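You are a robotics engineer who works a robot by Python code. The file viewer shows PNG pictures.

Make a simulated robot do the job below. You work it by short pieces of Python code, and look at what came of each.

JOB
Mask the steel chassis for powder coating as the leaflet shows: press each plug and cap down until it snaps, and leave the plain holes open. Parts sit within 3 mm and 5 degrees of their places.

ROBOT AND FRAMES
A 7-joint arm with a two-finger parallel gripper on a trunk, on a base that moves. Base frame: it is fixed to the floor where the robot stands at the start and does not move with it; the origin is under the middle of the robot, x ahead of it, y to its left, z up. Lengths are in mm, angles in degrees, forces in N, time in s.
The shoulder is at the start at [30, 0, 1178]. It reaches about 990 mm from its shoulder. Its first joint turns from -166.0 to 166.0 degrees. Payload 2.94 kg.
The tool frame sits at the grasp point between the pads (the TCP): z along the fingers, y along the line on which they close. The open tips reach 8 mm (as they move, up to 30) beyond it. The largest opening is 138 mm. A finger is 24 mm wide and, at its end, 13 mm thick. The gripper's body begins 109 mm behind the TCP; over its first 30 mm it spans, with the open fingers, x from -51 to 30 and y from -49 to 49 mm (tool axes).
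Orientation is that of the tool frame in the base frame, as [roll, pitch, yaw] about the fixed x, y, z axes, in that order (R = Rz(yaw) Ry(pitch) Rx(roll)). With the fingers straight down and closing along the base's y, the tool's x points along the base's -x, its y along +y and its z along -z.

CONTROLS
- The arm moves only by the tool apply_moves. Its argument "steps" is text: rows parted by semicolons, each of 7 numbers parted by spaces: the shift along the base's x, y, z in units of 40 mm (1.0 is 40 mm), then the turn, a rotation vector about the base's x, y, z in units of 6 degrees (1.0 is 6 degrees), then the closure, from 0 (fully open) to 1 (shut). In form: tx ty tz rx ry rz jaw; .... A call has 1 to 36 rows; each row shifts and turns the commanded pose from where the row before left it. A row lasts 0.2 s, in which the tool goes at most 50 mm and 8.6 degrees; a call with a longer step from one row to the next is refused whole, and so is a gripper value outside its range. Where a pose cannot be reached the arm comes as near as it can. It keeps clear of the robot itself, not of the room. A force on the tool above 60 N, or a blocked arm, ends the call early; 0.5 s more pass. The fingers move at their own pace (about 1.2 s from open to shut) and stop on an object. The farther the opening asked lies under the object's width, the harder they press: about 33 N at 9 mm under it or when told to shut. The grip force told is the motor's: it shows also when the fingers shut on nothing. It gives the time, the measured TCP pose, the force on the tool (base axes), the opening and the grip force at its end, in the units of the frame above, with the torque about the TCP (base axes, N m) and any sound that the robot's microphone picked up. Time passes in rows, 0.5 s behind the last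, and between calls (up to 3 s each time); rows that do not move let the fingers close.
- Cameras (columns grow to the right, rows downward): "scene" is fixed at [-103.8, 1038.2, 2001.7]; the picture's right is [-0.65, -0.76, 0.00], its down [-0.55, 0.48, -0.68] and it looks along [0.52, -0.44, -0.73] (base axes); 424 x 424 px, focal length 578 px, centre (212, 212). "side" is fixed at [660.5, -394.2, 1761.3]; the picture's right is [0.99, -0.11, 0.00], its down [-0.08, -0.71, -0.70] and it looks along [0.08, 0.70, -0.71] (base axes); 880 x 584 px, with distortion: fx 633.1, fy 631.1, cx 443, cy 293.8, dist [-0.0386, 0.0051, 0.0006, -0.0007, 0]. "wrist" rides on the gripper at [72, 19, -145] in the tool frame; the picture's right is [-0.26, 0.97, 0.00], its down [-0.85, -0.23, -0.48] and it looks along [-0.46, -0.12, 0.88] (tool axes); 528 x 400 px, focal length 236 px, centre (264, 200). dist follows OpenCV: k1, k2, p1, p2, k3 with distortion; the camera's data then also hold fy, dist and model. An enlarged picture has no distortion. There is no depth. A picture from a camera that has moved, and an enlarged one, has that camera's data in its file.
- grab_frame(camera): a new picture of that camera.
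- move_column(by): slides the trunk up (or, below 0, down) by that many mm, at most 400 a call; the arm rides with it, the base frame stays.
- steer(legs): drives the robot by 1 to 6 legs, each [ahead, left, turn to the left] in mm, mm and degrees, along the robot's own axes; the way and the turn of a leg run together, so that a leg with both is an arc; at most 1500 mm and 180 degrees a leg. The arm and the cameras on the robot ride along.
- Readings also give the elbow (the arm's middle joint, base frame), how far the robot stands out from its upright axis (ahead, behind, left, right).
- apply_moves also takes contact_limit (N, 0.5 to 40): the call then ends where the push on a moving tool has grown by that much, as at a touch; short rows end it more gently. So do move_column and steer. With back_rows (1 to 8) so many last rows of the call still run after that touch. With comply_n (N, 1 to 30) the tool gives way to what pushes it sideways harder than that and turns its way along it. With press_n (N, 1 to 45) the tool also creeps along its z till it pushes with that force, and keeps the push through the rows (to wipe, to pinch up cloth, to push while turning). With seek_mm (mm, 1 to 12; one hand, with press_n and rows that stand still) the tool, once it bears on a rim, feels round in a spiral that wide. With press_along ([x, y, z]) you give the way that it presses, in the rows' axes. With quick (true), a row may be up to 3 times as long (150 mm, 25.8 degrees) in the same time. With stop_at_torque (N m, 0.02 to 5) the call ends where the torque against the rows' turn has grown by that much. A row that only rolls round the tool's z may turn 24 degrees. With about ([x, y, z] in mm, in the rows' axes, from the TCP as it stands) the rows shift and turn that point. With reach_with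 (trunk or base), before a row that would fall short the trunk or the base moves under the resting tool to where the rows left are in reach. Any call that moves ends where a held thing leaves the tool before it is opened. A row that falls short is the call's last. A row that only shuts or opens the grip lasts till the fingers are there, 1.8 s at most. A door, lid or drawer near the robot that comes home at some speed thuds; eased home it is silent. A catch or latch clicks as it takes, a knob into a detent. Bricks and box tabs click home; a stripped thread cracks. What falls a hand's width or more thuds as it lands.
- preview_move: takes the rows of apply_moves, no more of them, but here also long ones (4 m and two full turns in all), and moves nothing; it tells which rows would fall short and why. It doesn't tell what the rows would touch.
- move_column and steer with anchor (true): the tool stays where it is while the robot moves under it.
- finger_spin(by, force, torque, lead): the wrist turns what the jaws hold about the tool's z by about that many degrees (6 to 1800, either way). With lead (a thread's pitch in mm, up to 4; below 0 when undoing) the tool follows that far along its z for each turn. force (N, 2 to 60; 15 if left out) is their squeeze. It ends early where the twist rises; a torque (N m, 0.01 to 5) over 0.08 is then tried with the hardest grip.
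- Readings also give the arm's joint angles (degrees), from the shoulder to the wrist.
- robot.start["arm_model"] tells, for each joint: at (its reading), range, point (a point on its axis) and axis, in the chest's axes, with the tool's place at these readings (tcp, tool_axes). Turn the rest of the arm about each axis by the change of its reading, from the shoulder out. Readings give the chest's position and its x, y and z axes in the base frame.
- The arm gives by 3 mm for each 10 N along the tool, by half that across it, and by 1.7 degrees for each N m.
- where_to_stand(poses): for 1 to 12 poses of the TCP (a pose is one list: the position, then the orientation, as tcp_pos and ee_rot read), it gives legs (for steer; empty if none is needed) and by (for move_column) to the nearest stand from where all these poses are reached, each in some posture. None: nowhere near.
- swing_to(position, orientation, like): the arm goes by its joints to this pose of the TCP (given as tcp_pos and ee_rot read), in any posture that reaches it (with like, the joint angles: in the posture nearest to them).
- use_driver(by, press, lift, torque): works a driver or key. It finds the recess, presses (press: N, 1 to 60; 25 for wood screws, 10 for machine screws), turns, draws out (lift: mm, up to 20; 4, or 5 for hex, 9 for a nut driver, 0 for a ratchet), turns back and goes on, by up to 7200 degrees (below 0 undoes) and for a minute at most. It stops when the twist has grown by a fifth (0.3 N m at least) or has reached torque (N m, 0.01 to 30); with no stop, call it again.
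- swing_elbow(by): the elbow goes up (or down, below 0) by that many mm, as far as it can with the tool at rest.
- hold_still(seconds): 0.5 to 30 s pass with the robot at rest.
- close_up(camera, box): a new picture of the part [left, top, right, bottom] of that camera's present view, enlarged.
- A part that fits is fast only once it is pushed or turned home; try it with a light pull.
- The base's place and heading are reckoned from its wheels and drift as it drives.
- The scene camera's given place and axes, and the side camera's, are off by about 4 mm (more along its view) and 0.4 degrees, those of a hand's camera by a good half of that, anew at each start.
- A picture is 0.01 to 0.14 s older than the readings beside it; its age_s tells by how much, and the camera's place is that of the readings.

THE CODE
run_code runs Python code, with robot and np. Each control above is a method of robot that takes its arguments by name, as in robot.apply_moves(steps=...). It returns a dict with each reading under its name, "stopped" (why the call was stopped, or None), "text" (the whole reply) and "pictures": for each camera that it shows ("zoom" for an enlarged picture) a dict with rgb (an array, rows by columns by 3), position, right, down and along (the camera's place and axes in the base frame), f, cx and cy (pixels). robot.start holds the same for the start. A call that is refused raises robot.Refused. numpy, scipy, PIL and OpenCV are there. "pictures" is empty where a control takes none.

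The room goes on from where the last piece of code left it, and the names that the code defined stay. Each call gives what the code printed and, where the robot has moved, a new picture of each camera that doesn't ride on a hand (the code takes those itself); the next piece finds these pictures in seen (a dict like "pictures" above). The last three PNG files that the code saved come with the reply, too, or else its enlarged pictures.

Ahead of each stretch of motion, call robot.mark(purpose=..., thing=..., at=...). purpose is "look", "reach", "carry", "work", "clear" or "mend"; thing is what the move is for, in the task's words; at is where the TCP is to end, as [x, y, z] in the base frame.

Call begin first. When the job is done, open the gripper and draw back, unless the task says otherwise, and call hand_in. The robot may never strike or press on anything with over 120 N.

Request:
begin()

```text
The code runs in /workdir/runs/start0.
clock: 0.0
tcp_pos: [381.7, 204.3, 1153.8]
ee_rot: [-180.0, -0.1, -180.0]
ft_force: [-0.4, -0.2, -0.2]
ft_torque: [0.02, 0.02, -0.01]
opening: 137.8
gripper_force: 0.0
joint angles: [-27.4, 5.9, 3.1, 107.3, -0.3, 66.8, 30.7]
elbow: [93.0, 33.5, 1531.3]
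trunk travel left (down, up): [-398.0, 56.0]
robot x, y, heading: [-3.4, -0.3, 0.0]
stands out: [432.0, 283.0, 298.0, 283.0]
chest position: [-0.2, -0.5, 1178.7]
chest axes: [[1.0, 0.0, 0.0], [0.0, 1.0, 0.0], [0.0, 0.0, 1.0]]
at 0 s; pictures: scene, side
```

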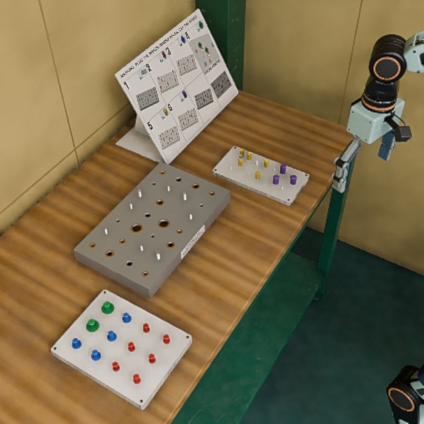

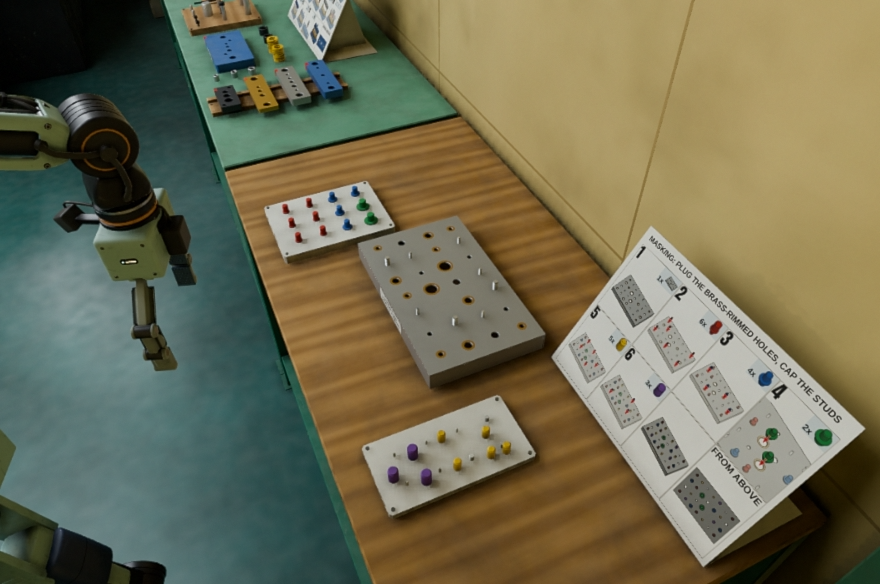

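```python
from PIL import Image
import cv2, json
print(robot.start.keys())
print(robot.start['arm_model'])
for k,p in robot.start['pictures'].items():
    print(k,{a:b for a,b in p.items() if a!='rgb'})
def cu(cam,box,name):
    r=robot.close_up(camera=cam,box=box)
    p=r['pictures']['zoom']
    Image.fromarray(p['rgb']).save(name)
    print(name,p['rgb'].shape,{a:b for a,b in p.items() if a!='rgb'})
    return p
z1=cu('side',[545,215,875,575],'a.png')
z2=cu('side',[345,205,555,395],'b.png')
z3=cu('scene',[105,0,255,170],'c.png')
```

```text
dict_keys(['stopped', 'text', 'clock', 'tcp_pos', 'ee_rot', 'ft_force', 'ft_torque', 'opening', 'gripper_force', 'joint angles', 'elbow', 'trunk travel left (down, up)', 'robot x, y, heading', 'stands out', 'chest position', 'chest axes', 'pictures', 'arm_model'])
{'at': [-27.44, 5.93, 3.1, 107.31, -0.34, 66.78, 30.66], 'range': [[-164.0, 164.0], [-84.0, 118.0], [-147.0, 147.0], [2.0, 147.0], [-164.0, 164.0], [-115.0, 115.0], [-172.0, 172.0]], 'point': [[30.0, 0.0, -140.0], [30.0, 0.0, 0.0], [39.9, 5.1, 107.4], [92.3, 34.4, 354.5], [192.5, 93.6, 341.8], [380.7, 205.1, 248.0], [380.7, 205.1, 178.0]], 'axis': [[0.0, 0.0, -1.0], [-0.4608, 0.8875, 0.0], [0.0916, 0.0476, 0.9947], [-0.5078, 0.8614, 0.0056], [0.7905, 0.4686, -0.3943], [-0.5099, 0.8602, 0.0001], [-0.0001, 0.0001, -1.0]], 'slides': [False, False, False, False, False, False, False], 'tcp': [380.7, 205.1, -24.0], 'tool_axes': [[-1.0, 0.0, 0.0001], [0.0, 1.0, 0.0001], [-0.0001, 0.0001, -1.0]]}
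scene {'position': array([-103.8, 1038.2, 2001.7]), 'right': array([-0.6516, -0.7585,  0.    ]), 'down': array([-0.5548,  0.4766, -0.682 ]), 'along': array([ 0.5173, -0.4444, -0.7314]), 'f': 578.4, 'cx': 212.0, 'cy': 212.0, 'age_s': 0.052}
wrist {'position': array([ 309.3,  224. , 1299.2]), 'right': array([ 0.2612,  0.9653, -0.0013]), 'down': array([ 0.8489, -0.2291,  0.4762]), 'along': array([ 0.4594, -0.1255, -0.8793]), 'f': 236.4, 'cx': 264.0, 'cy': 200.0, 'age_s': 0.029}
side {'position': array([ 660.5, -394.2, 1761.3]), 'right': array([ 0.9936, -0.1129,  0.    ]), 'down': array([-0.0804, -0.7083, -0.7013]), 'along': array([ 0.0792,  0.6969, -0.7128]), 'f': 633.1, 'cx': 443.0, 'cy': 293.8, 'fy': 631.1, 'dist': array([-0.0386,  0.0051,  0.0006, -0.0007,  0.    ]), 'model': 'radial', 'age_s': 0.041}
a.png (580, 880, 3) {'position': array([ 660.5, -394.2, 1761.3]), 'right': array([ 0.9936, -0.1129,  0.    ]), 'down': array([-0.0804, -0.7083, -0.7013]), 'along': array([ 0.0792,  0.6969, -0.7128]), 'f': 993.5, 'cx': 153.0, 'cy': 126.7, 'age_s': 0.041}
b.png (580, 880, 3) {'position': array([ 660.5, -394.2, 1761.3]), 'right': array([ 0.9936, -0.1129,  0.    ]), 'down': array([-0.0804, -0.7083, -0.7013]), 'along': array([ 0.0792,  0.6969, -0.7128]), 'f': 1923.8, 'cx': 418.5, 'cy': 271.2, 'age_s': 0.041}
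c.png (424, 424, 3) {'position': array([-103.8, 1038.2, 2001.7]), 'right': array([-0.6516, -0.7585,  0.    ]), 'down': array([-0.5548,  0.4766, -0.682 ]), 'along': array([ 0.5173, -0.4444, -0.7314]), 'f': 1442.5, 'cx': 291.8, 'cy': 528.8, 'age_s': 0.052}
at 0 s; pictures: a.png, b.png, c.png
```

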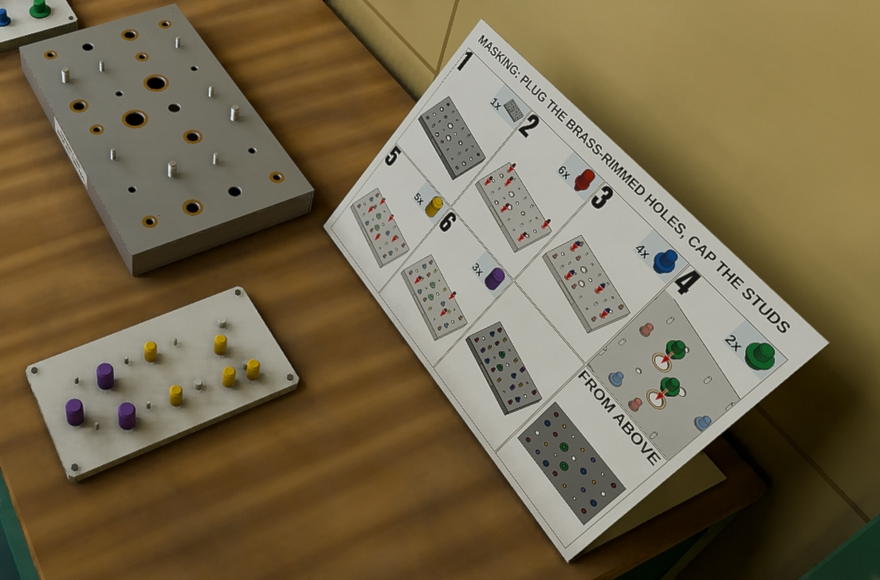

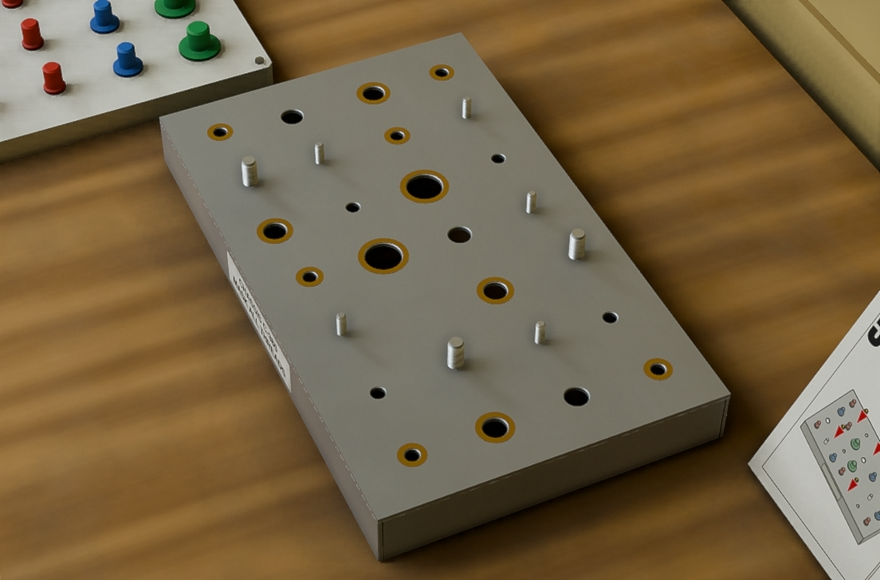

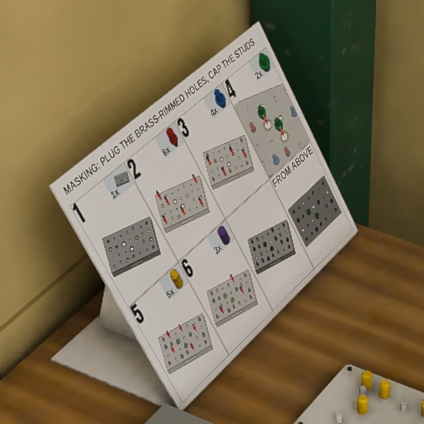

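```python
zp=cu('side',[258,172,404,269],'a.png')
zc=cu('side',[355,390,545,520],'b.png')
Image.fromarray(robot.start['pictures']['wrist']['rgb']).resize((1056,800),Image.LANCZOS).save('c.png')
```

```text
a.png (580, 880, 3) {'position': array([ 660.5, -394.2, 1761.3]), 'right': array([ 0.9936, -0.1129,  0.    ]), 'down': array([-0.0804, -0.7083, -0.7013]), 'along': array([ 0.0792,  0.6969, -0.7128]), 'f': 3755.1, 'cx': 1106.5, 'cy': 728.0, 'age_s': 0.041}
b.png (580, 880, 3) {'position': array([ 660.5, -394.2, 1761.3]), 'right': array([ 0.9936, -0.1129,  0.    ]), 'down': array([-0.0804, -0.7083, -0.7013]), 'along': array([ 0.0792,  0.6969, -0.7128]), 'f': 2792.4, 'cx': 408.4, 'cy': -426.1, 'age_s': 0.041}
at 0 s; pictures: a.png, b.png, c.png
```

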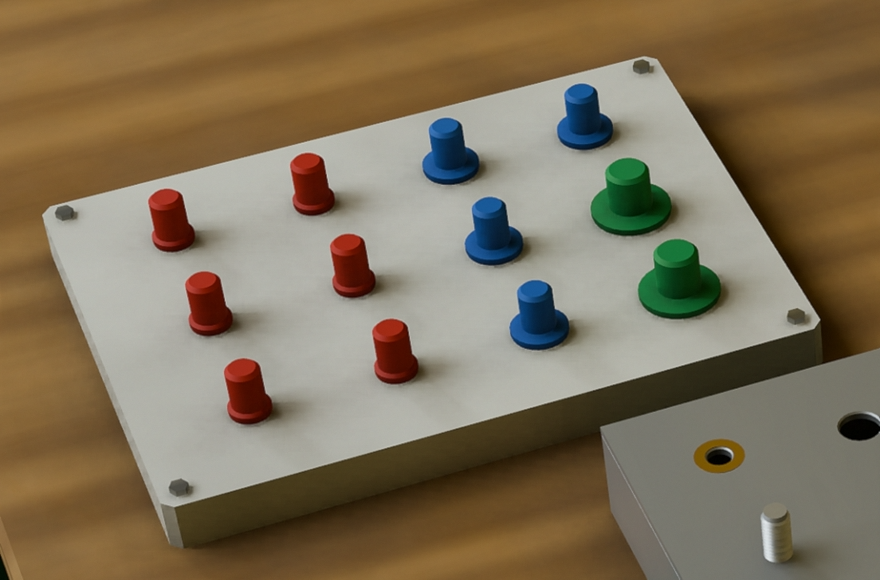

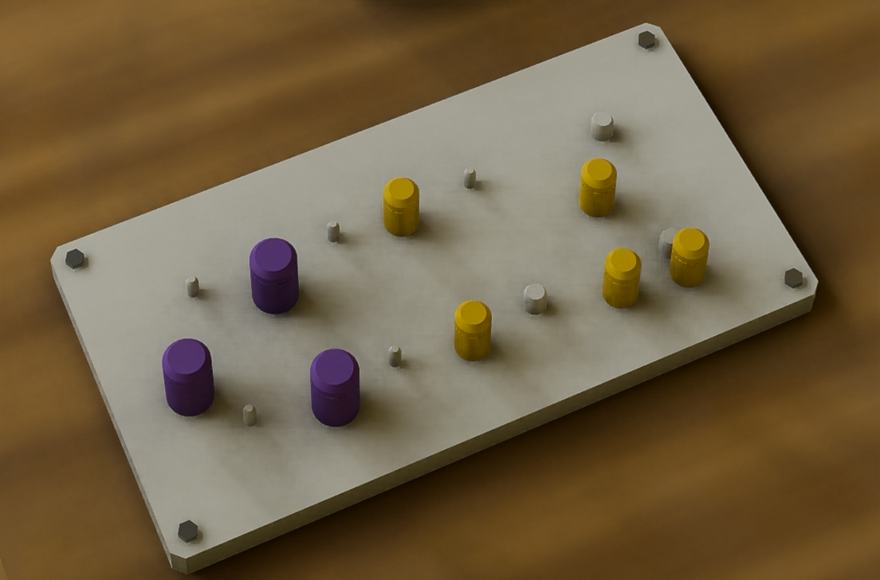

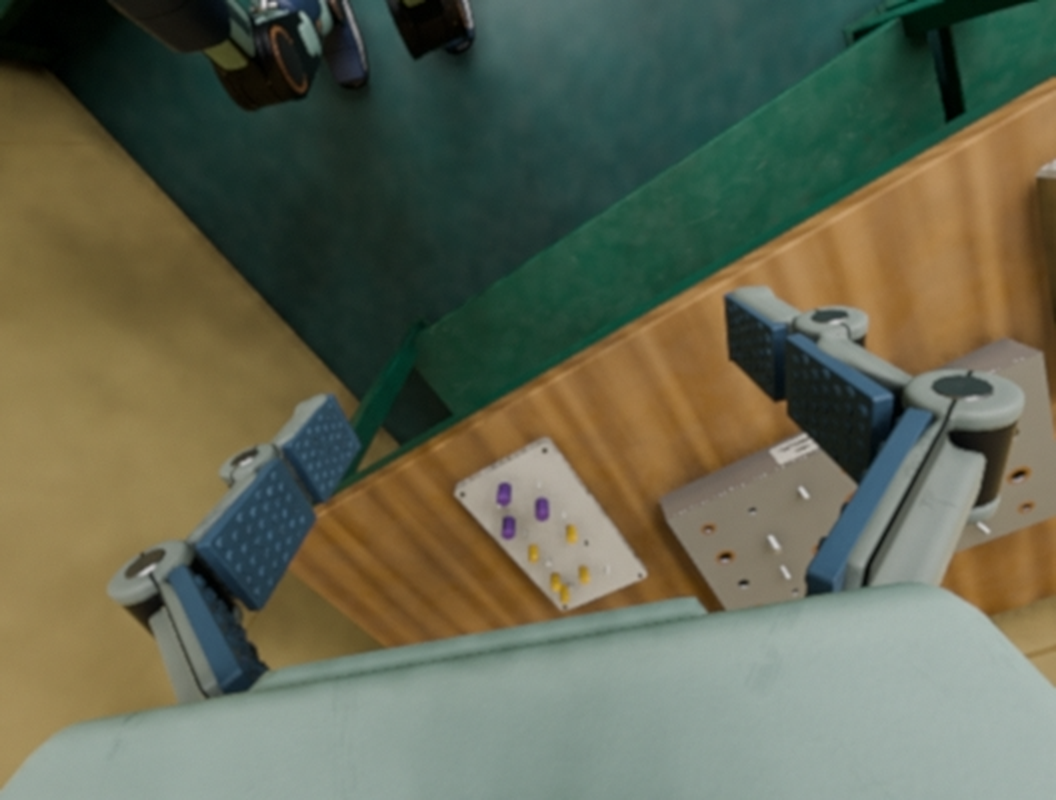

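```python
l1=cu('side',[630,285,776,382],'a.png')
l2=cu('side',[555,325,701,432],'b.png')
l3=cu('side',[630,450,776,547],'c.png')
```

```text
a.png (580, 880, 3) {'position': array([ 660.5, -394.2, 1761.3]), 'right': array([ 0.9936, -0.1129,  0.    ]), 'down': array([-0.0804, -0.7083, -0.7013]), 'along': array([ 0.0792,  0.6969, -0.7128]), 'f': 3729.6, 'cx': -1106.2, 'cy': 53.3, 'age_s': 0.041}
b.png (580, 880, 3) {'position': array([ 660.5, -394.2, 1761.3]), 'right': array([ 0.9936, -0.1129,  0.    ]), 'down': array([-0.0804, -0.7083, -0.7013]), 'along': array([ 0.0792,  0.6969, -0.7128]), 'f': 3389.0, 'cx': -557.0, 'cy': -167.7, 'age_s': 0.041}
c.png (580, 880, 3) {'position': array([ 660.5, -394.2, 1761.3]), 'right': array([ 0.9936, -0.1129,  0.    ]), 'down': array([-0.0804, -0.7083, -0.7013]), 'along': array([ 0.0792,  0.6969, -0.7128]), 'f': 3654.9, 'cx': -1081.1, 'cy': -909.8, 'age_s': 0.041}
at 0 s; pictures: a.png, b.png, c.png
```

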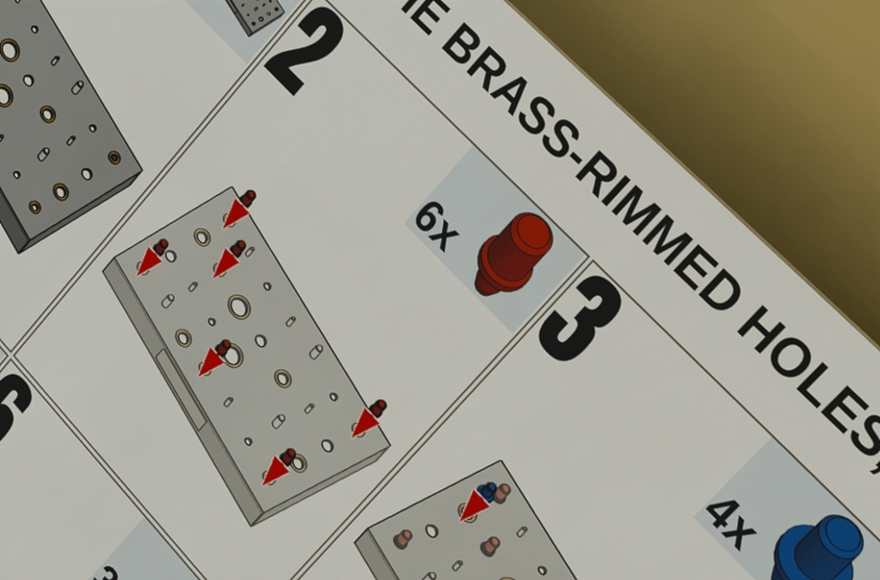

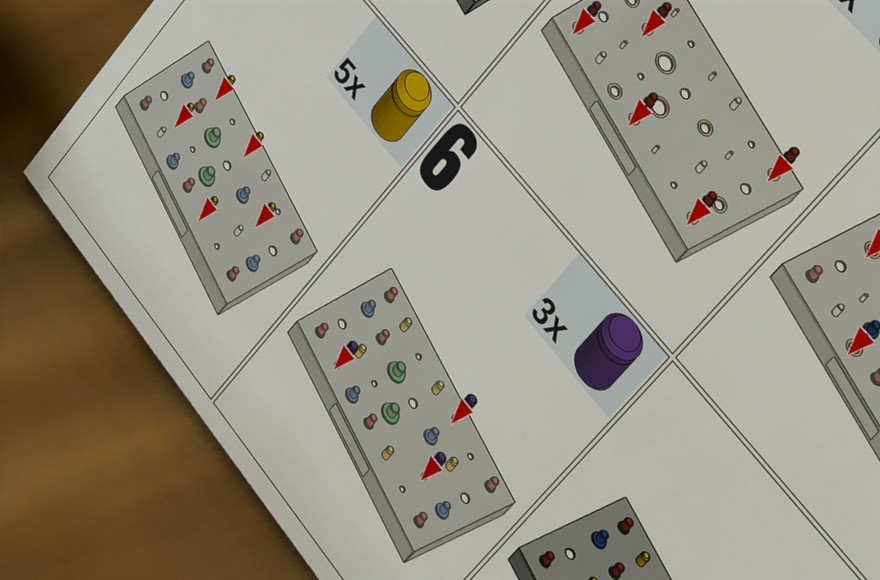

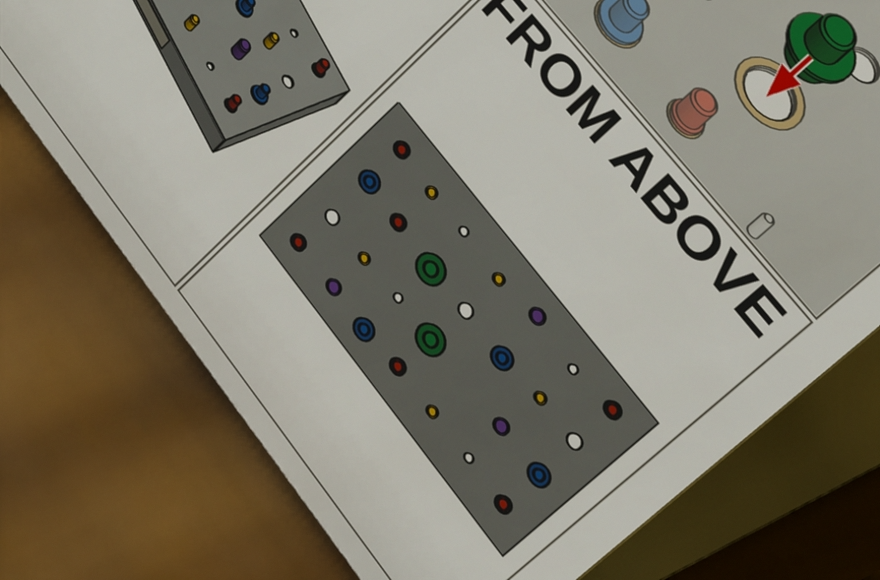

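```python
sch=cu('scene',[70,145,236,311],'a.png')
sp=cu('scene',[48,275,198,425],'b.png')
sc=cu('scene',[208,125,313,230],'c.png')
```

```text
a.png (424, 424, 3) {'position': array([-103.8, 1038.2, 2001.7]), 'right': array([-0.6516, -0.7585,  0.    ]), 'down': array([-0.5548,  0.4766, -0.682 ]), 'along': array([ 0.5173, -0.4444, -0.7314]), 'f': 1477.3, 'cx': 362.7, 'cy': 171.1, 'age_s': 0.052}
Traceback (most recent call last):
  File "code4", line 3, in <module>
    sp=cu('scene',[48,275,198,425],'b.png')
  File "code1", line 9, in cu
    r=robot.close_up(camera=cam,box=box)
Refused: 425 is not a number from 0 to 424
at 0 s; pictures: a.png
```

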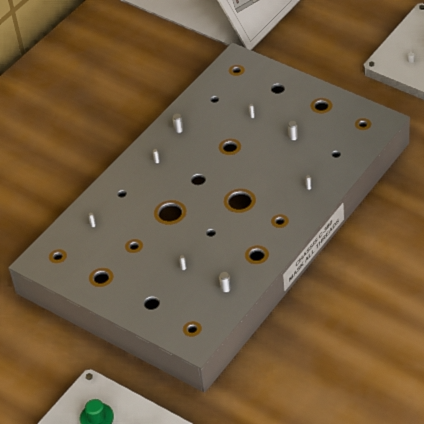

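```python
sp=cu('scene',[48,274,198,424],'a.png')
sc=cu('scene',[208,125,313,230],'b.png')
sl=cu('scene',[160,205,231,276],'c.png')
```

```text
a.png (424, 424, 3) {'position': array([-103.8, 1038.2, 2001.7]), 'right': array([-0.6516, -0.7585,  0.    ]), 'down': array([-0.5548,  0.4766, -0.682 ]), 'along': array([ 0.5173, -0.4444, -0.7314]), 'f': 1634.9, 'cx': 463.6, 'cy': -175.3, 'age_s': 0.052}
b.png (424, 424, 3) {'position': array([-103.8, 1038.2, 2001.7]), 'right': array([-0.6516, -0.7585,  0.    ]), 'down': array([-0.5548,  0.4766, -0.682 ]), 'along': array([ 0.5173, -0.4444, -0.7314]), 'f': 2335.5, 'cx': 16.2, 'cy': 351.3, 'age_s': 0.052}
c.png (424, 424, 3) {'position': array([-103.8, 1038.2, 2001.7]), 'right': array([-0.6516, -0.7585,  0.    ]), 'down': array([-0.5548,  0.4766, -0.682 ]), 'along': array([ 0.5173, -0.4444, -0.7314]), 'f': 3454.0, 'cx': 310.5, 'cy': 41.8, 'age_s': 0.052}
at 0 s; pictures: a.png, b.png, c.png
```

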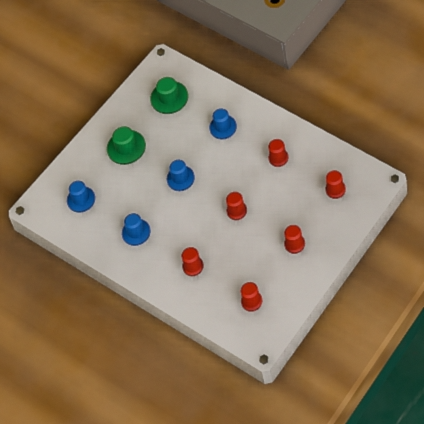

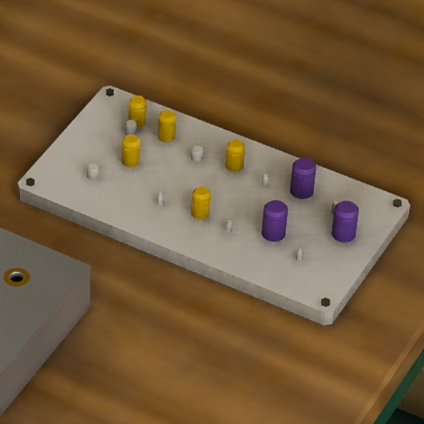

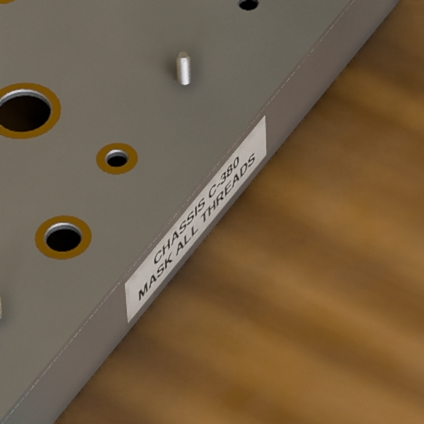

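```python
np.set_printoptions(precision=2,suppress=True,linewidth=150)
from scipy.spatial.transform import Rotation as Rot
def camR(p):
    M=np.array([p['right'],p['down'],p['along']],float)
    u,s,vt=np.linalg.svd(M); return u@vt
def ray(p,uv):
    d=camR(p).T@np.array([(uv[0]-p['cx'])/p['f'],(uv[1]-p['cy'])/p['f'],1.0])
    return np.array(p['position'],float),d/np.linalg.norm(d)
def proj(p,X):
    q=(np.asarray(X,float)-p['position'])@camR(p).T
    x=q[...,0]/q[...,2];y=q[...,1]/q[...,2]
    fy=p.get('fy',p['f'])
    if 'dist' in p:
        k1,k2,p1,p2,k3=p['dist'];r2=x*x+y*y;k=1+k1*r2+k2*r2*r2+k3*r2**3
        x,y=x*k+2*p1*x*y+p2*(r2+2*x*x),y*k+p1*(r2+2*y*y)+2*p2*x*y
    return np.stack([p['cx']+p['f']*x,p['cy']+fy*y],-1)
def tri(rays):
    A=np.zeros((3,3));b=np.zeros(3)
    for o,d in rays:
        P=np.eye(3)-np.outer(d,d);A+=P;b+=P@o
    X=np.linalg.solve(A,b)
    return X,[round(float(np.linalg.norm(np.cross(X-o,d))),1) for o,d in rays]
def onz(p,uv,z):
    o,d=ray(p,uv);return o+d*(z-o[2])/d[2]
holes={'R1':((220,132),(192,329)),'R2':((441,72),(58,256)),'R3':((397,135),(134,246)),'R4':((310,276),(280,221)),'R5':((412,455),(363,124)),'R6':((658,369),(237,70)),
'B1':((373,93),(101,277)),'B2':((275,231),(257,255)),'B3':((495,290),(230,147)),'B4':((495,427),(321,105)),'G1':((424,186),(170,212)),'G2':((383,256),(240,201))}
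studs={'Y1':((467,100),(91,215)),'Y2':((319,146),(182,258)),'Y3':((532,194),(155,152)),'Y4':((341,316),(308,178)),'Y5':((541,324),(251,106)),'P1':((248,160),(224,276)),'P2':((578,234),(177,117)),'P3':((456,342),(293,125))}
corn={'c1':((160,117),(204,368)),'c2':((461,33),(9,268)),'c3':((731,394),(234,42)),'c4':((380,520),(410,117))}
C0={}
for D in (holes,studs,corn):
    for k,(a,b) in D.items():
        X,e=tri([ray(z2,a),ray(sch,b)]);C0[k]=X;print(k,X,e)
plugs={'r1':((166,198),(249,288)),'r2':((203,281),(293,231)),'r3':((243,368),(335,176)),'r4':((307,162),(190,253)),'r5':((347,243),(234,197)),'r6':((390,329),(277,145)),
'b1':((446,126),(133,219)),'b2':((489,206),(177,165)),'b3':((535,289),(220,114)),'b4':((581,92),(77,187)),'g1':((627,169),(122,133)),'g2':((676,251),(166,84))}
for k,(a,b) in plugs.items():
    X,e=tri([ray(zp,a),ray(sp,b)]);C0[k]=X;print(k,X,e)
for k,(a,b) in {'t1':((64,212),(264,358)),'t2':((641,66),(20,210)),'t3':((796,315),(160,51)),'t4':((179,486),(395,178))}.items():
    X,e=tri([ray(zp,a),ray(sp,b)]);C0[k]=X;print(k,X,e)
caps={'y1':((401,188),(201,192)),'y2':((473,312),(235,145)),'y3':((599,169),(131,141)),'y4':((623,259),(167,115)),'y5':((691,238),(137,101)),'p1':((273,253),(275,207)),'p2':((186,354),(346,208)),'p3':((334,365),(303,164)),
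'u1':((75,257),(325,301)),'u2':((646,38),(30,181)),'u3':((794,276),(110,91)),'u4':((188,530),(397,202))}
for k,(a,b) in caps.items():
    X,e=tri([ray(zc,a),ray(sc,b)]);C0[k]=X;print(k,X,e)
```

```text
R1 [637.4  613.05 883.64] [0.1, 0.1]
R2 [796.21 660.06 883.23] [0.3, 0.3]
R3 [757.96 596.14 883.39] [0.2, 0.2]
R4 [688.67 466.72 884.28] [0.0, 0.0]
R5 [737.67 314.22 884.33] [0.6, 0.6]
R6 [893.69 364.5  883.34] [0.0, 0.0]
B1 [746.1  642.79 883.28] [0.0, 0.0]
B2 [669.07 511.09 883.63] [0.1, 0.1]
B3 [804.33 441.94 883.4 ] [0.0, 0.0]
B4 [788.94 329.83 884.4 ] [0.7, 0.7]
G1 [770.79 543.02 883.57] [0.1, 0.1]
G2 [736.85 480.31 883.4 ] [0.0, 0.0]
Y1 [808.28 611.11 897.42] [0.2, 0.2]
Y2 [703.46 575.16 897.78] [0.2, 0.2]
Y3 [838.27 512.52 897.19] [0.3, 0.3]
Y4 [704.92 416.36 898.67] [0.4, 0.4]
Y5 [825.99 396.14 898.16] [0.1, 0.1]
P1 [655.26 560.23 903.39] [0.2, 0.2]
P2 [860.91 467.57 901.83] [0.1, 0.1]
P3 [771.43 382.82 902.7 ] [0.2, 0.2]
c1 [595.41 631.64 884.15] [1.4, 1.4]
c2 [816.1  704.18 881.65] [0.6, 0.6]
c3 [932.9  339.22 883.58] [0.4, 0.4]
c4 [713.85 269.05 884.02] [0.0, 0.0]
r1 [434.48 784.66 884.39] [0.2, 0.2]
r2 [451.09 732.1  884.4 ] [0.0, 0.0]
r3 [468.09 679.11 884.82] [0.2, 0.2]
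r4 [486.83 801.66 884.13] [0.1, 0.1]
r5 [503.79 749.13 884.46] [0.3, 0.3]
r6 [520.42 696.52 883.99] [0.1, 0.1]
b1 [539.42 818.64 884.02] [0.3, 0.3]
b2 [556.52 766.51 883.87] [0.2, 0.2]
b3 [573.41 714.11 883.89] [0.0, 0.0]
b4 [591.82 836.26 883.11] [0.4, 0.4]
g1 [609.18 783.41 884.16] [0.2, 0.2]
g2 [625.95 730.97 883.71] [0.1, 0.1]
t1 [391.13 804.45 866.28] [0.1, 0.1]
t2 [614.8  877.38 864.52] [0.4, 0.4]
t3 [668.88 711.21 865.19] [0.1, 0.1]
t4 [444.76 638.28 866.59] [0.1, 0.1]
y1 [721.16 157.51 878.52] [0.8, 0.8]
y2 [740.88 104.79 878.31] [0.9, 0.9]
y3 [793.98 157.78 877.34] [0.4, 0.4]
y4 [796.64 119.55 878.25] [0.7, 0.7]
y5 [822.41 125.39 877.97] [0.7, 0.7]
p1 [672.74 133.01 883.65] [1.0, 1.0]
p2 [639.69  96.68 884.09] [1.0, 1.0]
p3 [690.48  86.99 884.07] [1.3, 1.3]
u1 [601.11 153.78 859.87] [1.0, 1.0]
u2 [824.88 226.61 857.88] [0.7, 0.7]
u3 [860.21 117.1  858.39] [0.5, 0.5]
u4 [636.17  44.47 860.15] [1.1, 1.1]
at 0 s; pictures: none, as the robot has not moved
```

```python
TH=np.radians(18.0)
U=np.array([np.cos(TH),np.sin(TH),0]);V=np.array([-np.sin(TH),np.cos(TH),0])
def uv(X): return np.array([X@U,X@V,X[2]])
for k in C0: print(k,uv(C0[k]),end='; ')
S0=robot.start['pictures']['scene']; D0=robot.start['pictures']['side']
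print()
for px in [(175,415),(320,200),(345,135)]:
    print(uv(onz(S0,px,845)))
poses=[[*C0[k][:2],885,180,0,180+18] for k in ['R2','R6','R1','R5','r1','r3','b4','y5','p2']]
print(robot.where_to_stand(poses=poses))
a=cu('scene',[170,170,424,424],'a.png')
a=cu('side',[0,200,500,584],'b.png')
```

```text
R1 [795.65 386.08 883.64]; R2 [961.21 381.71 883.23]; R3 [905.08 332.74 883.39]; R4 [799.19 231.06 884.28]; R5 [798.67  70.89 884.33]; R6 [962.59  70.5  883.34]; B1 [908.21 380.77 883.28]; B2 [794.26 279.32 883.63]; B3 [901.53 171.76 883.4 ]; B4 [852.25  69.89 884.4 ]; G1 [900.87 278.26 883.57]; G2 [849.21 229.11 883.4 ]; Y1 [957.56 331.43 897.42]; Y2 [846.77 329.63 897.78]; Y3 [955.62 228.4  897.19]; Y4 [799.08 178.15 898.67]; Y5 [907.97 121.51 898.16]; P1 [796.31 330.32 903.39]; P2 [963.26 178.65 901.83]; P3 [851.97 125.7  902.7 ]; c1 [761.46 416.74 884.15]; c2 [993.76 417.52 881.65]; c3 [992.06  34.34 883.58]; c4 [762.05  35.29 884.02]; r1 [655.69 611.99 884.39]; r2 [655.24 556.87 884.4 ]; r3 [655.04 501.22 884.82]; r4 [710.73 611.98 884.13]; r5 [710.63 556.79 884.46]; r6 [710.18 501.61 883.99]; b1 [765.99 611.88 884.02]; b2 [766.15 557.02 883.87]; b3 [766.01 501.97 883.89]; b4 [821.27 612.45 883.11]; g1 [821.45 556.82 884.16]; g2 [821.19 501.77 883.71]; t1 [620.57 644.22 866.28]; t2 [855.83 644.45 864.52]; t3 [855.92 469.71 865.19]; t4 [620.23 469.6  866.59]; y1 [734.54 -73.05 878.52]; y2 [ 737.   -129.28  878.31]; y3 [803.87 -95.3  877.34]; y4 [ 794.6  -132.48  878.25]; y5 [ 820.91 -134.89  877.97]; p1 [680.92 -81.39 883.65]; p2 [ 638.26 -105.73  884.09]; p3 [ 683.57 -130.64  884.07]; u1 [619.21 -39.5  859.87]; u2 [854.54 -39.38 857.88]; u3 [ 854.29 -154.45  858.39]; u4 [ 618.77 -154.29  860.15]; 
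[550.74 626.27 845.  ]
[549.58 -97.45 845.  ]
[ 599.28 -398.43  845.  ]
{'stopped': None, 'text': 'legs: None\nby: None', 'legs': None, 'by': None, 'pictures': {}}
a.png (424, 424, 3) {'position': array([-103.8, 1038.2, 2001.7]), 'right': array([-0.65, -0.76,  0.  ]), 'down': array([-0.55,  0.48, -0.68]), 'along': array([ 0.52, -0.44, -0.73]), 'f': 965.5, 'cx': 70.1, 'cy': 70.1, 'age_s': 0.052}
b.png (580, 880, 3) {'position': array([ 660.5, -394.2, 1761.3]), 'right': array([ 0.99, -0.11,  0.  ]), 'down': array([-0.08, -0.71, -0.7 ]), 'along': array([ 0.08,  0.7 , -0.71]), 'f': 932.4, 'cx': 682.0, 'cy': 141.4, 'age_s': 0.041}
at 0 s; pictures: scene, side, a.png, b.png
```

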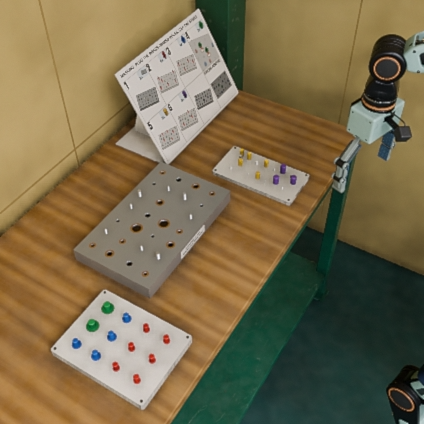

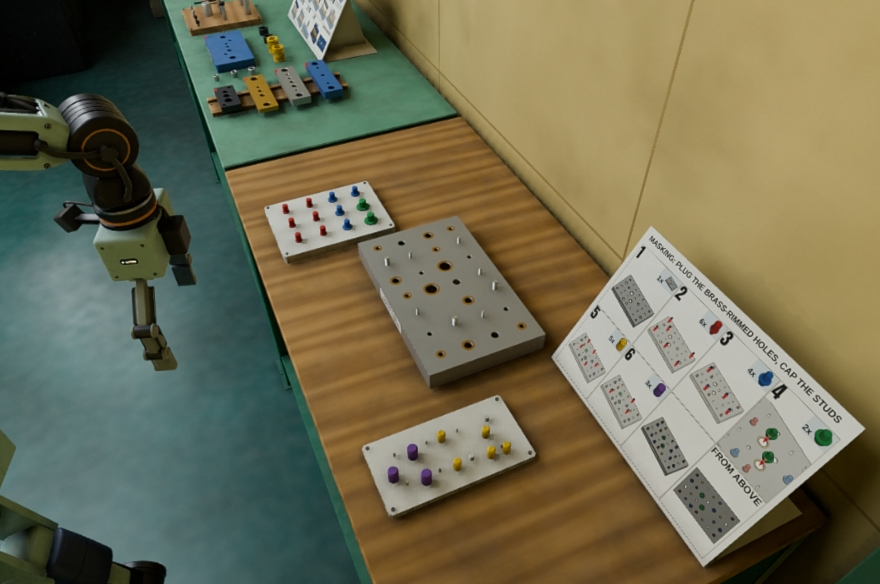

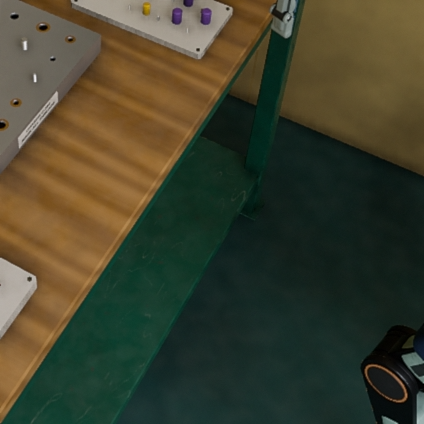

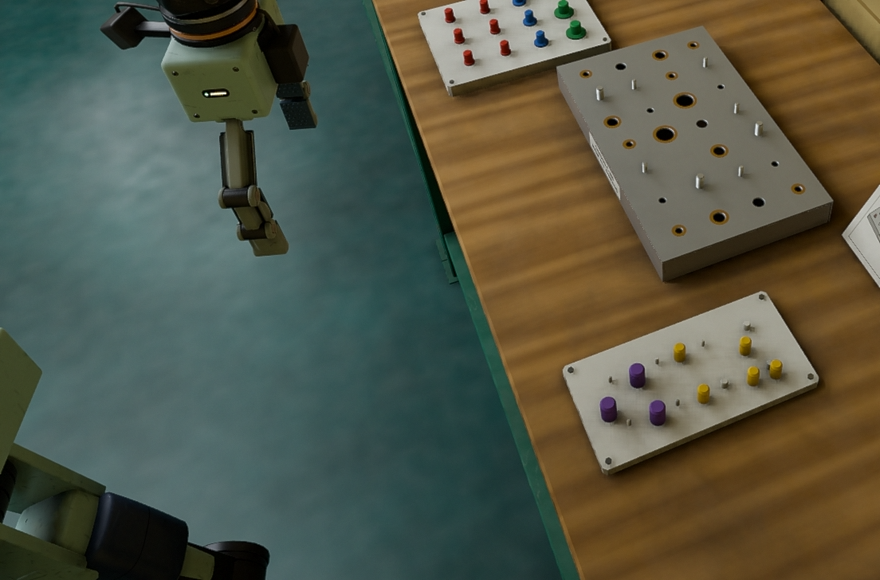

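```python
for ks in (['R2'],['R6'],['R2','R6'],['R2','R6','r1','b4'],['R2','R6','y5','p2'],['r1'],['r1','b4'],['R1','r1','b4'],['R1','R5'],['B1','B3']):
  for yaw in (198,180):
    poses=[[*map(float,C0[k][:2]),885,180,0,yaw-360] for k in ks]
    print(ks,yaw,robot.where_to_stand(poses=poses)['text'].replace('\n',' '))
W0=robot.start['pictures']['wrist']
# shelf edge: planes from two cameras
def plane(p,a,b):
    o,d1=ray(p,a);_,d2=ray(p,b);n=np.cross(d1,d2);n/=np.linalg.norm(n);return n,n@o
A=cu('scene',[170,170,424,424],'a.png')
n1,d1=plane(A,(115,422),(240,210));n2,d2=plane(a,(460,285),(578,570));n3,d3=plane(W0,(215,165),(440,15))
for (n,d) in ((n2,d2),(n3,d3)):
    print(uv(np.linalg.solve(np.array([n1,n,V]),[d1,d,200])))
print(uv(tri([ray(A,(243,213)),ray(W0,(207,163))])[0]))
```

```text
['R2'] 198 legs: [[150.0, 375.0, 0.0], [0.0, 0.0, 15.0]] by: 0.0
['R2'] 180 legs: [[150.0, 375.0, 0.0], [0.0, 0.0, 15.0]] by: 0.0
['R6'] 198 legs: [[225.0, 150.0, 0.0]] by: 0.0
['R6'] 180 legs: [[225.0, 150.0, 0.0]] by: 0.0
['R2', 'R6'] 198 legs: None by: None
['R2', 'R6'] 180 legs: None by: None
['R2', 'R6', 'r1', 'b4'] 198 legs: None by: None
['R2', 'R6', 'r1', 'b4'] 180 legs: None by: None
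['R2', 'R6', 'y5', 'p2'] 198 legs: None by: None
['R2', 'R6', 'y5', 'p2'] 180 legs: None by: None
['r1'] 198 legs: [[150.0, 300.0, 0.0]] by: 0.0
['r1'] 180 legs: [[150.0, 300.0, 0.0]] by: 0.0
['r1', 'b4'] 198 legs: [[75.0, 525.0, 0.0]] by: 0.0
['r1', 'b4'] 180 legs: [[75.0, 525.0, 0.0]] by: 0.0
['R1', 'r1', 'b4'] 198 legs: [[75.0, 525.0, 0.0]] by: 0.0
['R1', 'r1', 'b4'] 180 legs: [[75.0, 525.0, 0.0]] by: 0.0
['R1', 'R5'] 198 legs: [[150.0, 300.0, 0.0]] by: 0.0
['R1', 'R5'] 180 legs: [[150.0, 300.0, 0.0]] by: 0.0
['B1', 'B3'] 198 legs: [[150.0, 375.0, 0.0]] by: 0.0
['B1', 'B3'] 180 legs: [[150.0, 375.0, 0.0]] by: 0.0
a.png (424, 424, 3) {'position': array([-103.8, 1038.2, 2001.7]), 'right': array([-0.65, -0.76,  0.  ]), 'down': array([-0.55,  0.48, -0.68]), 'along': array([ 0.52, -0.44, -0.73]), 'f': 965.5, 'cx': 70.1, 'cy': 70.1, 'age_s': 0.052}
[597.92 200.   -87.25]
[-325.4   200.   5039.61]
[ 586.51 -450.47  -96.35]
at 0 s; pictures: scene, side, a.png
```

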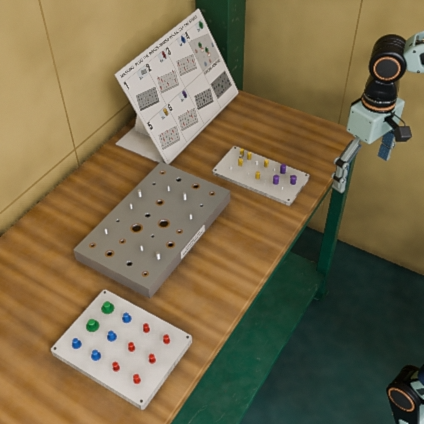

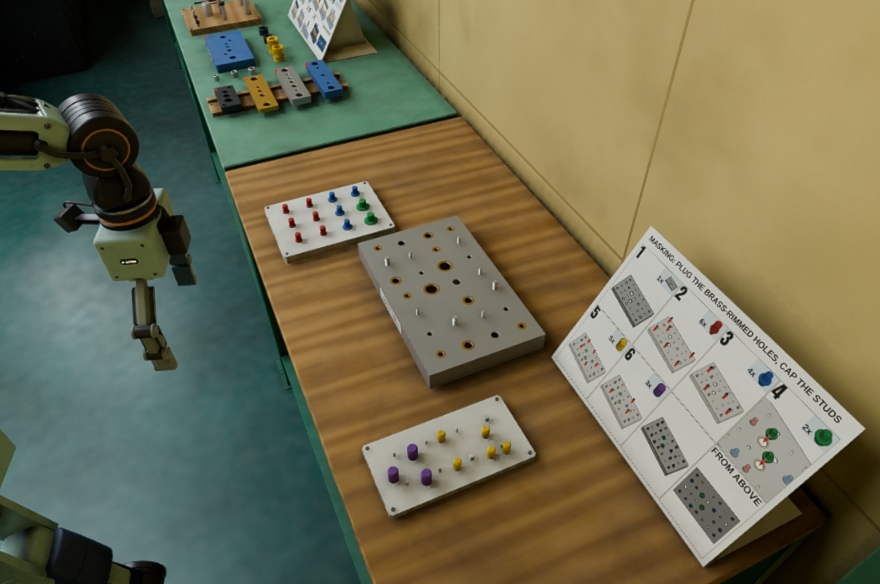

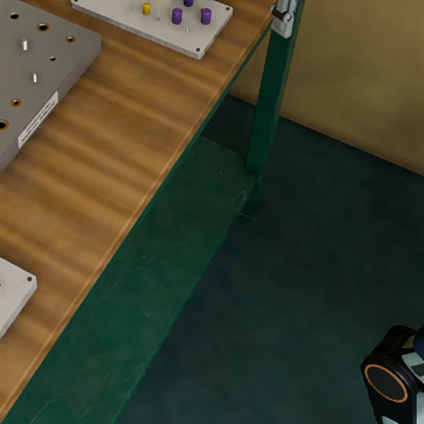

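```python
def cu(cam,box,name=None,gain=None):
    r=robot.close_up(camera=cam,box=[float(b) for b in box])
    p=r['pictures']['zoom']
    if name:
        im=p['rgb']
        if gain: im=(255*(im/255.)**gain).astype(np.uint8)
        Image.fromarray(im).save(name)
    return p
A=cu('scene',[170,170,424,424]);Image.fromarray((255*(A['rgb']/255.)**.55).astype(np.uint8)).resize((848,848),Image.LANCZOS).save('a.png')
B=cu('side',[180,280,480,584],'b.png',.55)
Cw=cu('wrist',[0,0,528,400]);Image.fromarray((255*(Cw['rgb']/255.)**.55).astype(np.uint8)).resize((1056,800),Image.LANCZOS).save('c.png')
print(Cw['rgb'].shape,Cw['f'])
```

```text
(400, 528, 3) 236.4
at 0 s; pictures: a.png, b.png, c.png
```

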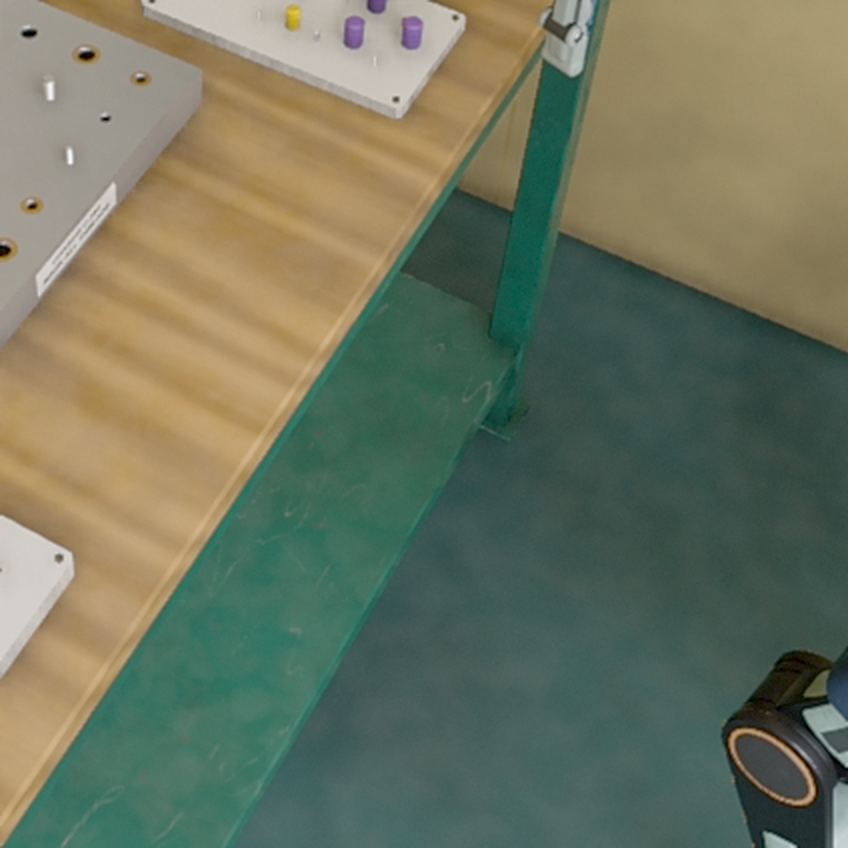

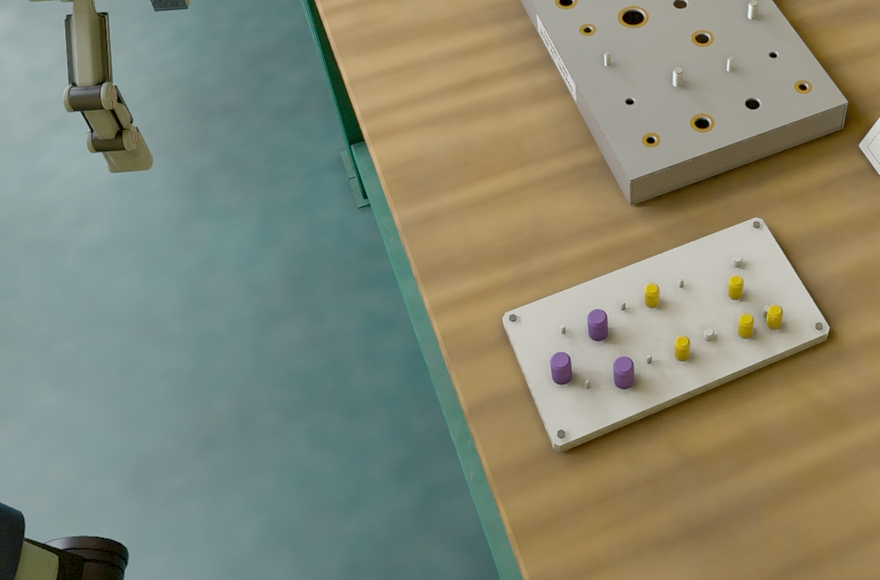

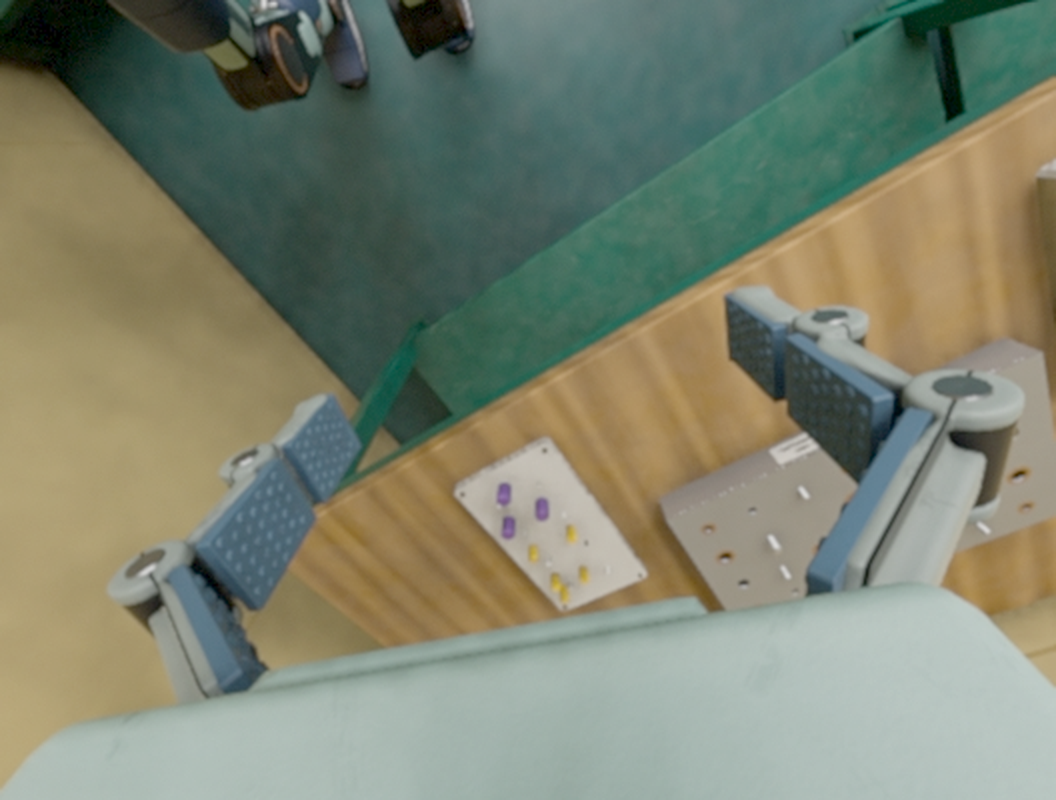

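```python
print('edge side',uv(onz(B,(385,200),845)),uv(onz(B,(520,575),845)))
print('edge wrist',uv(onz(Cw,(400/2,455/2),845)),uv(onz(Cw,(1000/2,105/2),845)))
print('foot side',uv(onz(B,(357,208),0)),'foot scene',uv(onz(A,(507/2,439/2),0)),uv(onz(A,(527/2,410/2),0)))
for z in (100,150,200,250):
    print(z,'shelf',uv(onz(B,(500,575),z)),uv(onz(B,(385,250),z)),uv(onz(A,(232/2,845/2),z)),uv(onz(A,(480/2,425/2),z)),uv(onz(Cw,(600/2,213/2),z)))
print('knee',tri([ray(A,(772/2,766/2)),ray(Cw,(287/2,58/2))]))
print('knee',tri([ray(A,(800/2,700/2)),ray(B,(90,570))]))
print('wheels',onz(Cw,(352/2,85/2),50),onz(Cw,(440/2,50/2),50))
```

```text
edge side [552.34 137.52 845.  ] [ 551.53 -237.75  845.  ]
edge wrist [ 548.58 -182.49  845.  ] [550.16 454.6  845.  ]
foot side [543.96 801.94   0.  ] foot scene [ 541.53 -378.81    0.  ] [ 537.89 -431.9     0.  ]
100 shelf [563.72  50.89 100.  ] [562.41 621.13 100.  ] [562.02 283.82 100.  ] [ 560.97 -310.58  100.  ] [576.81 180.49 100.  ]
150 shelf [562.    31.93 150.  ] [560.72 585.01 150.  ] [553.08 303.17 150.  ] [ 552.07 -275.61  150.  ] [567.91 177.86 150.  ]
200 shelf [560.27  12.97 200.  ] [559.03 548.89 200.  ] [544.14 322.51 200.  ] [ 543.16 -240.64  200.  ] [559.01 175.23 200.  ]
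250 shelf [558.54  -5.99 250.  ] [557.35 512.77 250.  ] [535.21 341.85 250.  ] [ 534.25 -205.67  250.  ] [550.11 172.6  250.  ]
knee (array([ 96.93, -96.49, 174.99]), [99.2, 99.2])
knee (array([122.76, 125.53, 491.8 ]), [10.8, 10.8])
wheels [  96.83 -122.93   50.  ] [88.52 86.5  50.  ]
at 0 s; pictures: none, as the robot has not moved
```

```python
p0=np.array(robot.start['tcp_pos'])
for z in (880,950):
  for r in (660,675,685,695,705,715):
    t=np.array([30+r*np.cos(.23),r*np.sin(.23),z])
    d=(t-p0)/40
    print(z,r,robot.preview_move(steps=f"{d[0]} {d[1]} {d[2]} 0 0 0 0")['text'])
```

```text
880 660 every row is in reach
880 675 every row is in reach
880 685 every row is in reach
880 695 every row is in reach
880 705 every row is in reach
880 715 every row is in reach
950 660 every row is in reach
950 675 every row is in reach
950 685 every row is in reach
950 695 every row is in reach
950 705 every row is in reach
950 715 every row is in reach
at 0 s; pictures: scene, side
```

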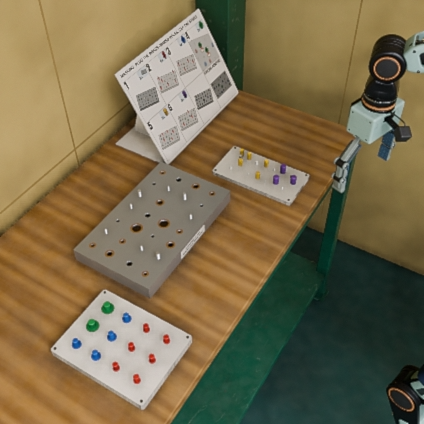

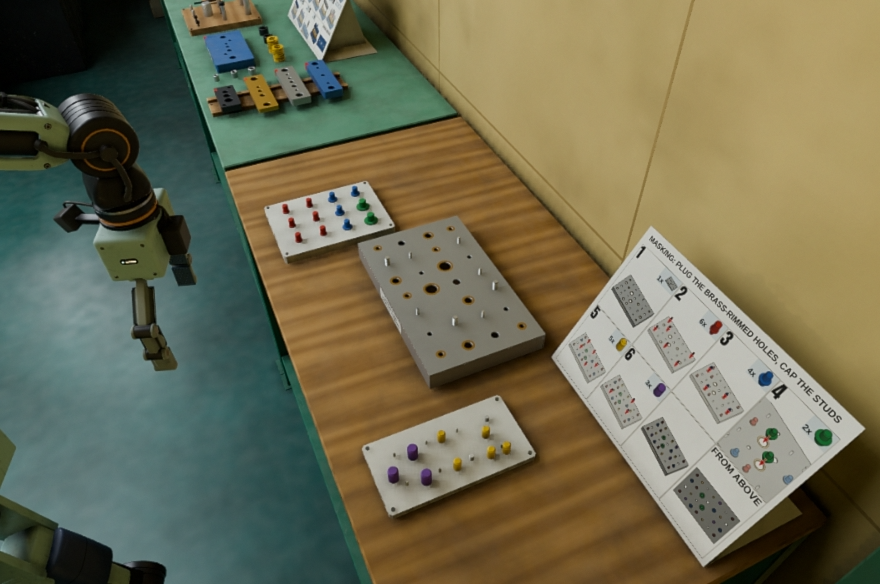

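```python
for z in (880,):
  for r in (718,721,725,735,750,770):
    t=np.array([30+r*np.cos(.23),r*np.sin(.23),z])
    d=(t-p0)/40
    print(z,r,robot.preview_move(steps=f"{d[0]} {d[1]} {d[2]} 0 0 0 0")['text'])
AM=robot.start['arm_model']
def fk(q):
    R=np.eye(3);t=np.zeros(3)
    for a0,p,ax,qq in zip(AM['at'],AM['point'],AM['axis'],q):
        ax=np.array(ax)/np.linalg.norm(ax);p=np.array(p)
        Ri=Rot.from_rotvec(ax*np.radians(qq-a0)).as_matrix();ti=p-Ri@p
        t=R@ti+t;R=R@Ri
    return R@np.array(AM['tcp'])+t,R@np.array(AM['tool_axes']).T
for e in (2,10,15,20,30,40,50):
    q=list(AM['at']);q[3]=e;p,R=fk(q);w=p-272*R[:,2];print(e,np.linalg.norm(w-[30,0,0]))
```

```text
880 718 would fall short: row 1 (row 1: the arm is stretched; short by 5.0 mm and 0.0 degrees; no clear posture reaches the last pose from here; it does with the base 100.0 mm ahead and 0.0 to the left; it does with the tool turned by [11.0, -11.0, 0.0] degrees about the base axes; with reach_with the robot looks for a place from which the rows are in reach)
880 721 would fall short: row 1 (row 1: the arm is stretched; short by 8.0 mm and 0.0 degrees; no clear posture reaches the last pose from here; it does with the base 100.0 mm ahead and 0.0 to the left; it does with the tool turned by [11.0, -11.0, 0.0] degrees about the base axes; with reach_with the robot looks for a place from which the rows are in reach)
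880 725 would fall short: row 1 (row 1: the arm is stretched; short by 14.0 mm and 0.0 degrees; no clear posture reaches the last pose from here; it does with the base 100.0 mm ahead and 0.0 to the left; it does with the tool turned by [0.0, -15.0, 0.0] degrees about the base axes; with reach_with the robot looks for a place from which the rows are in reach)
880 735 would fall short: row 1 (row 1: the arm is stretched; short by 27.0 mm and 0.0 degrees; no clear posture reaches the last pose from here; it does with the base 100.0 mm ahead and 0.0 to the left; it does with the tool turned by [21.0, -21.0, 0.0] degrees about the base axes; with reach_with the robot looks for a place from which the rows are in reach)
880 750 would fall short: row 1 (row 1: the arm is stretched; short by 46.0 mm and 0.0 degrees; no clear posture reaches the last pose from here; it does with the base 100.0 mm ahead and 0.0 to the left; it does with the tool turned by [21.0, -21.0, 0.0] degrees about the base axes; with reach_with the robot looks for a place from which the rows are in reach)
880 770 would fall short: row 1 (row 1: the arm is stretched; short by 69.0 mm and 0.0 degrees; no clear posture reaches the last pose from here; it does with the base 200.0 mm ahead and 0.0 to the left; it does with the tool turned by [21.0, -21.0, 0.0] degrees about the base axes; with reach_with the robot looks for a place from which the rows are in reach)
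2 711.0168246570172
10 713.1998110695282
15 712.8000247662891
20 711.0436462014793
30 703.4770711189797
40 690.5577068244556
50 672.3839405013945
at 0 s; pictures: scene, side
```

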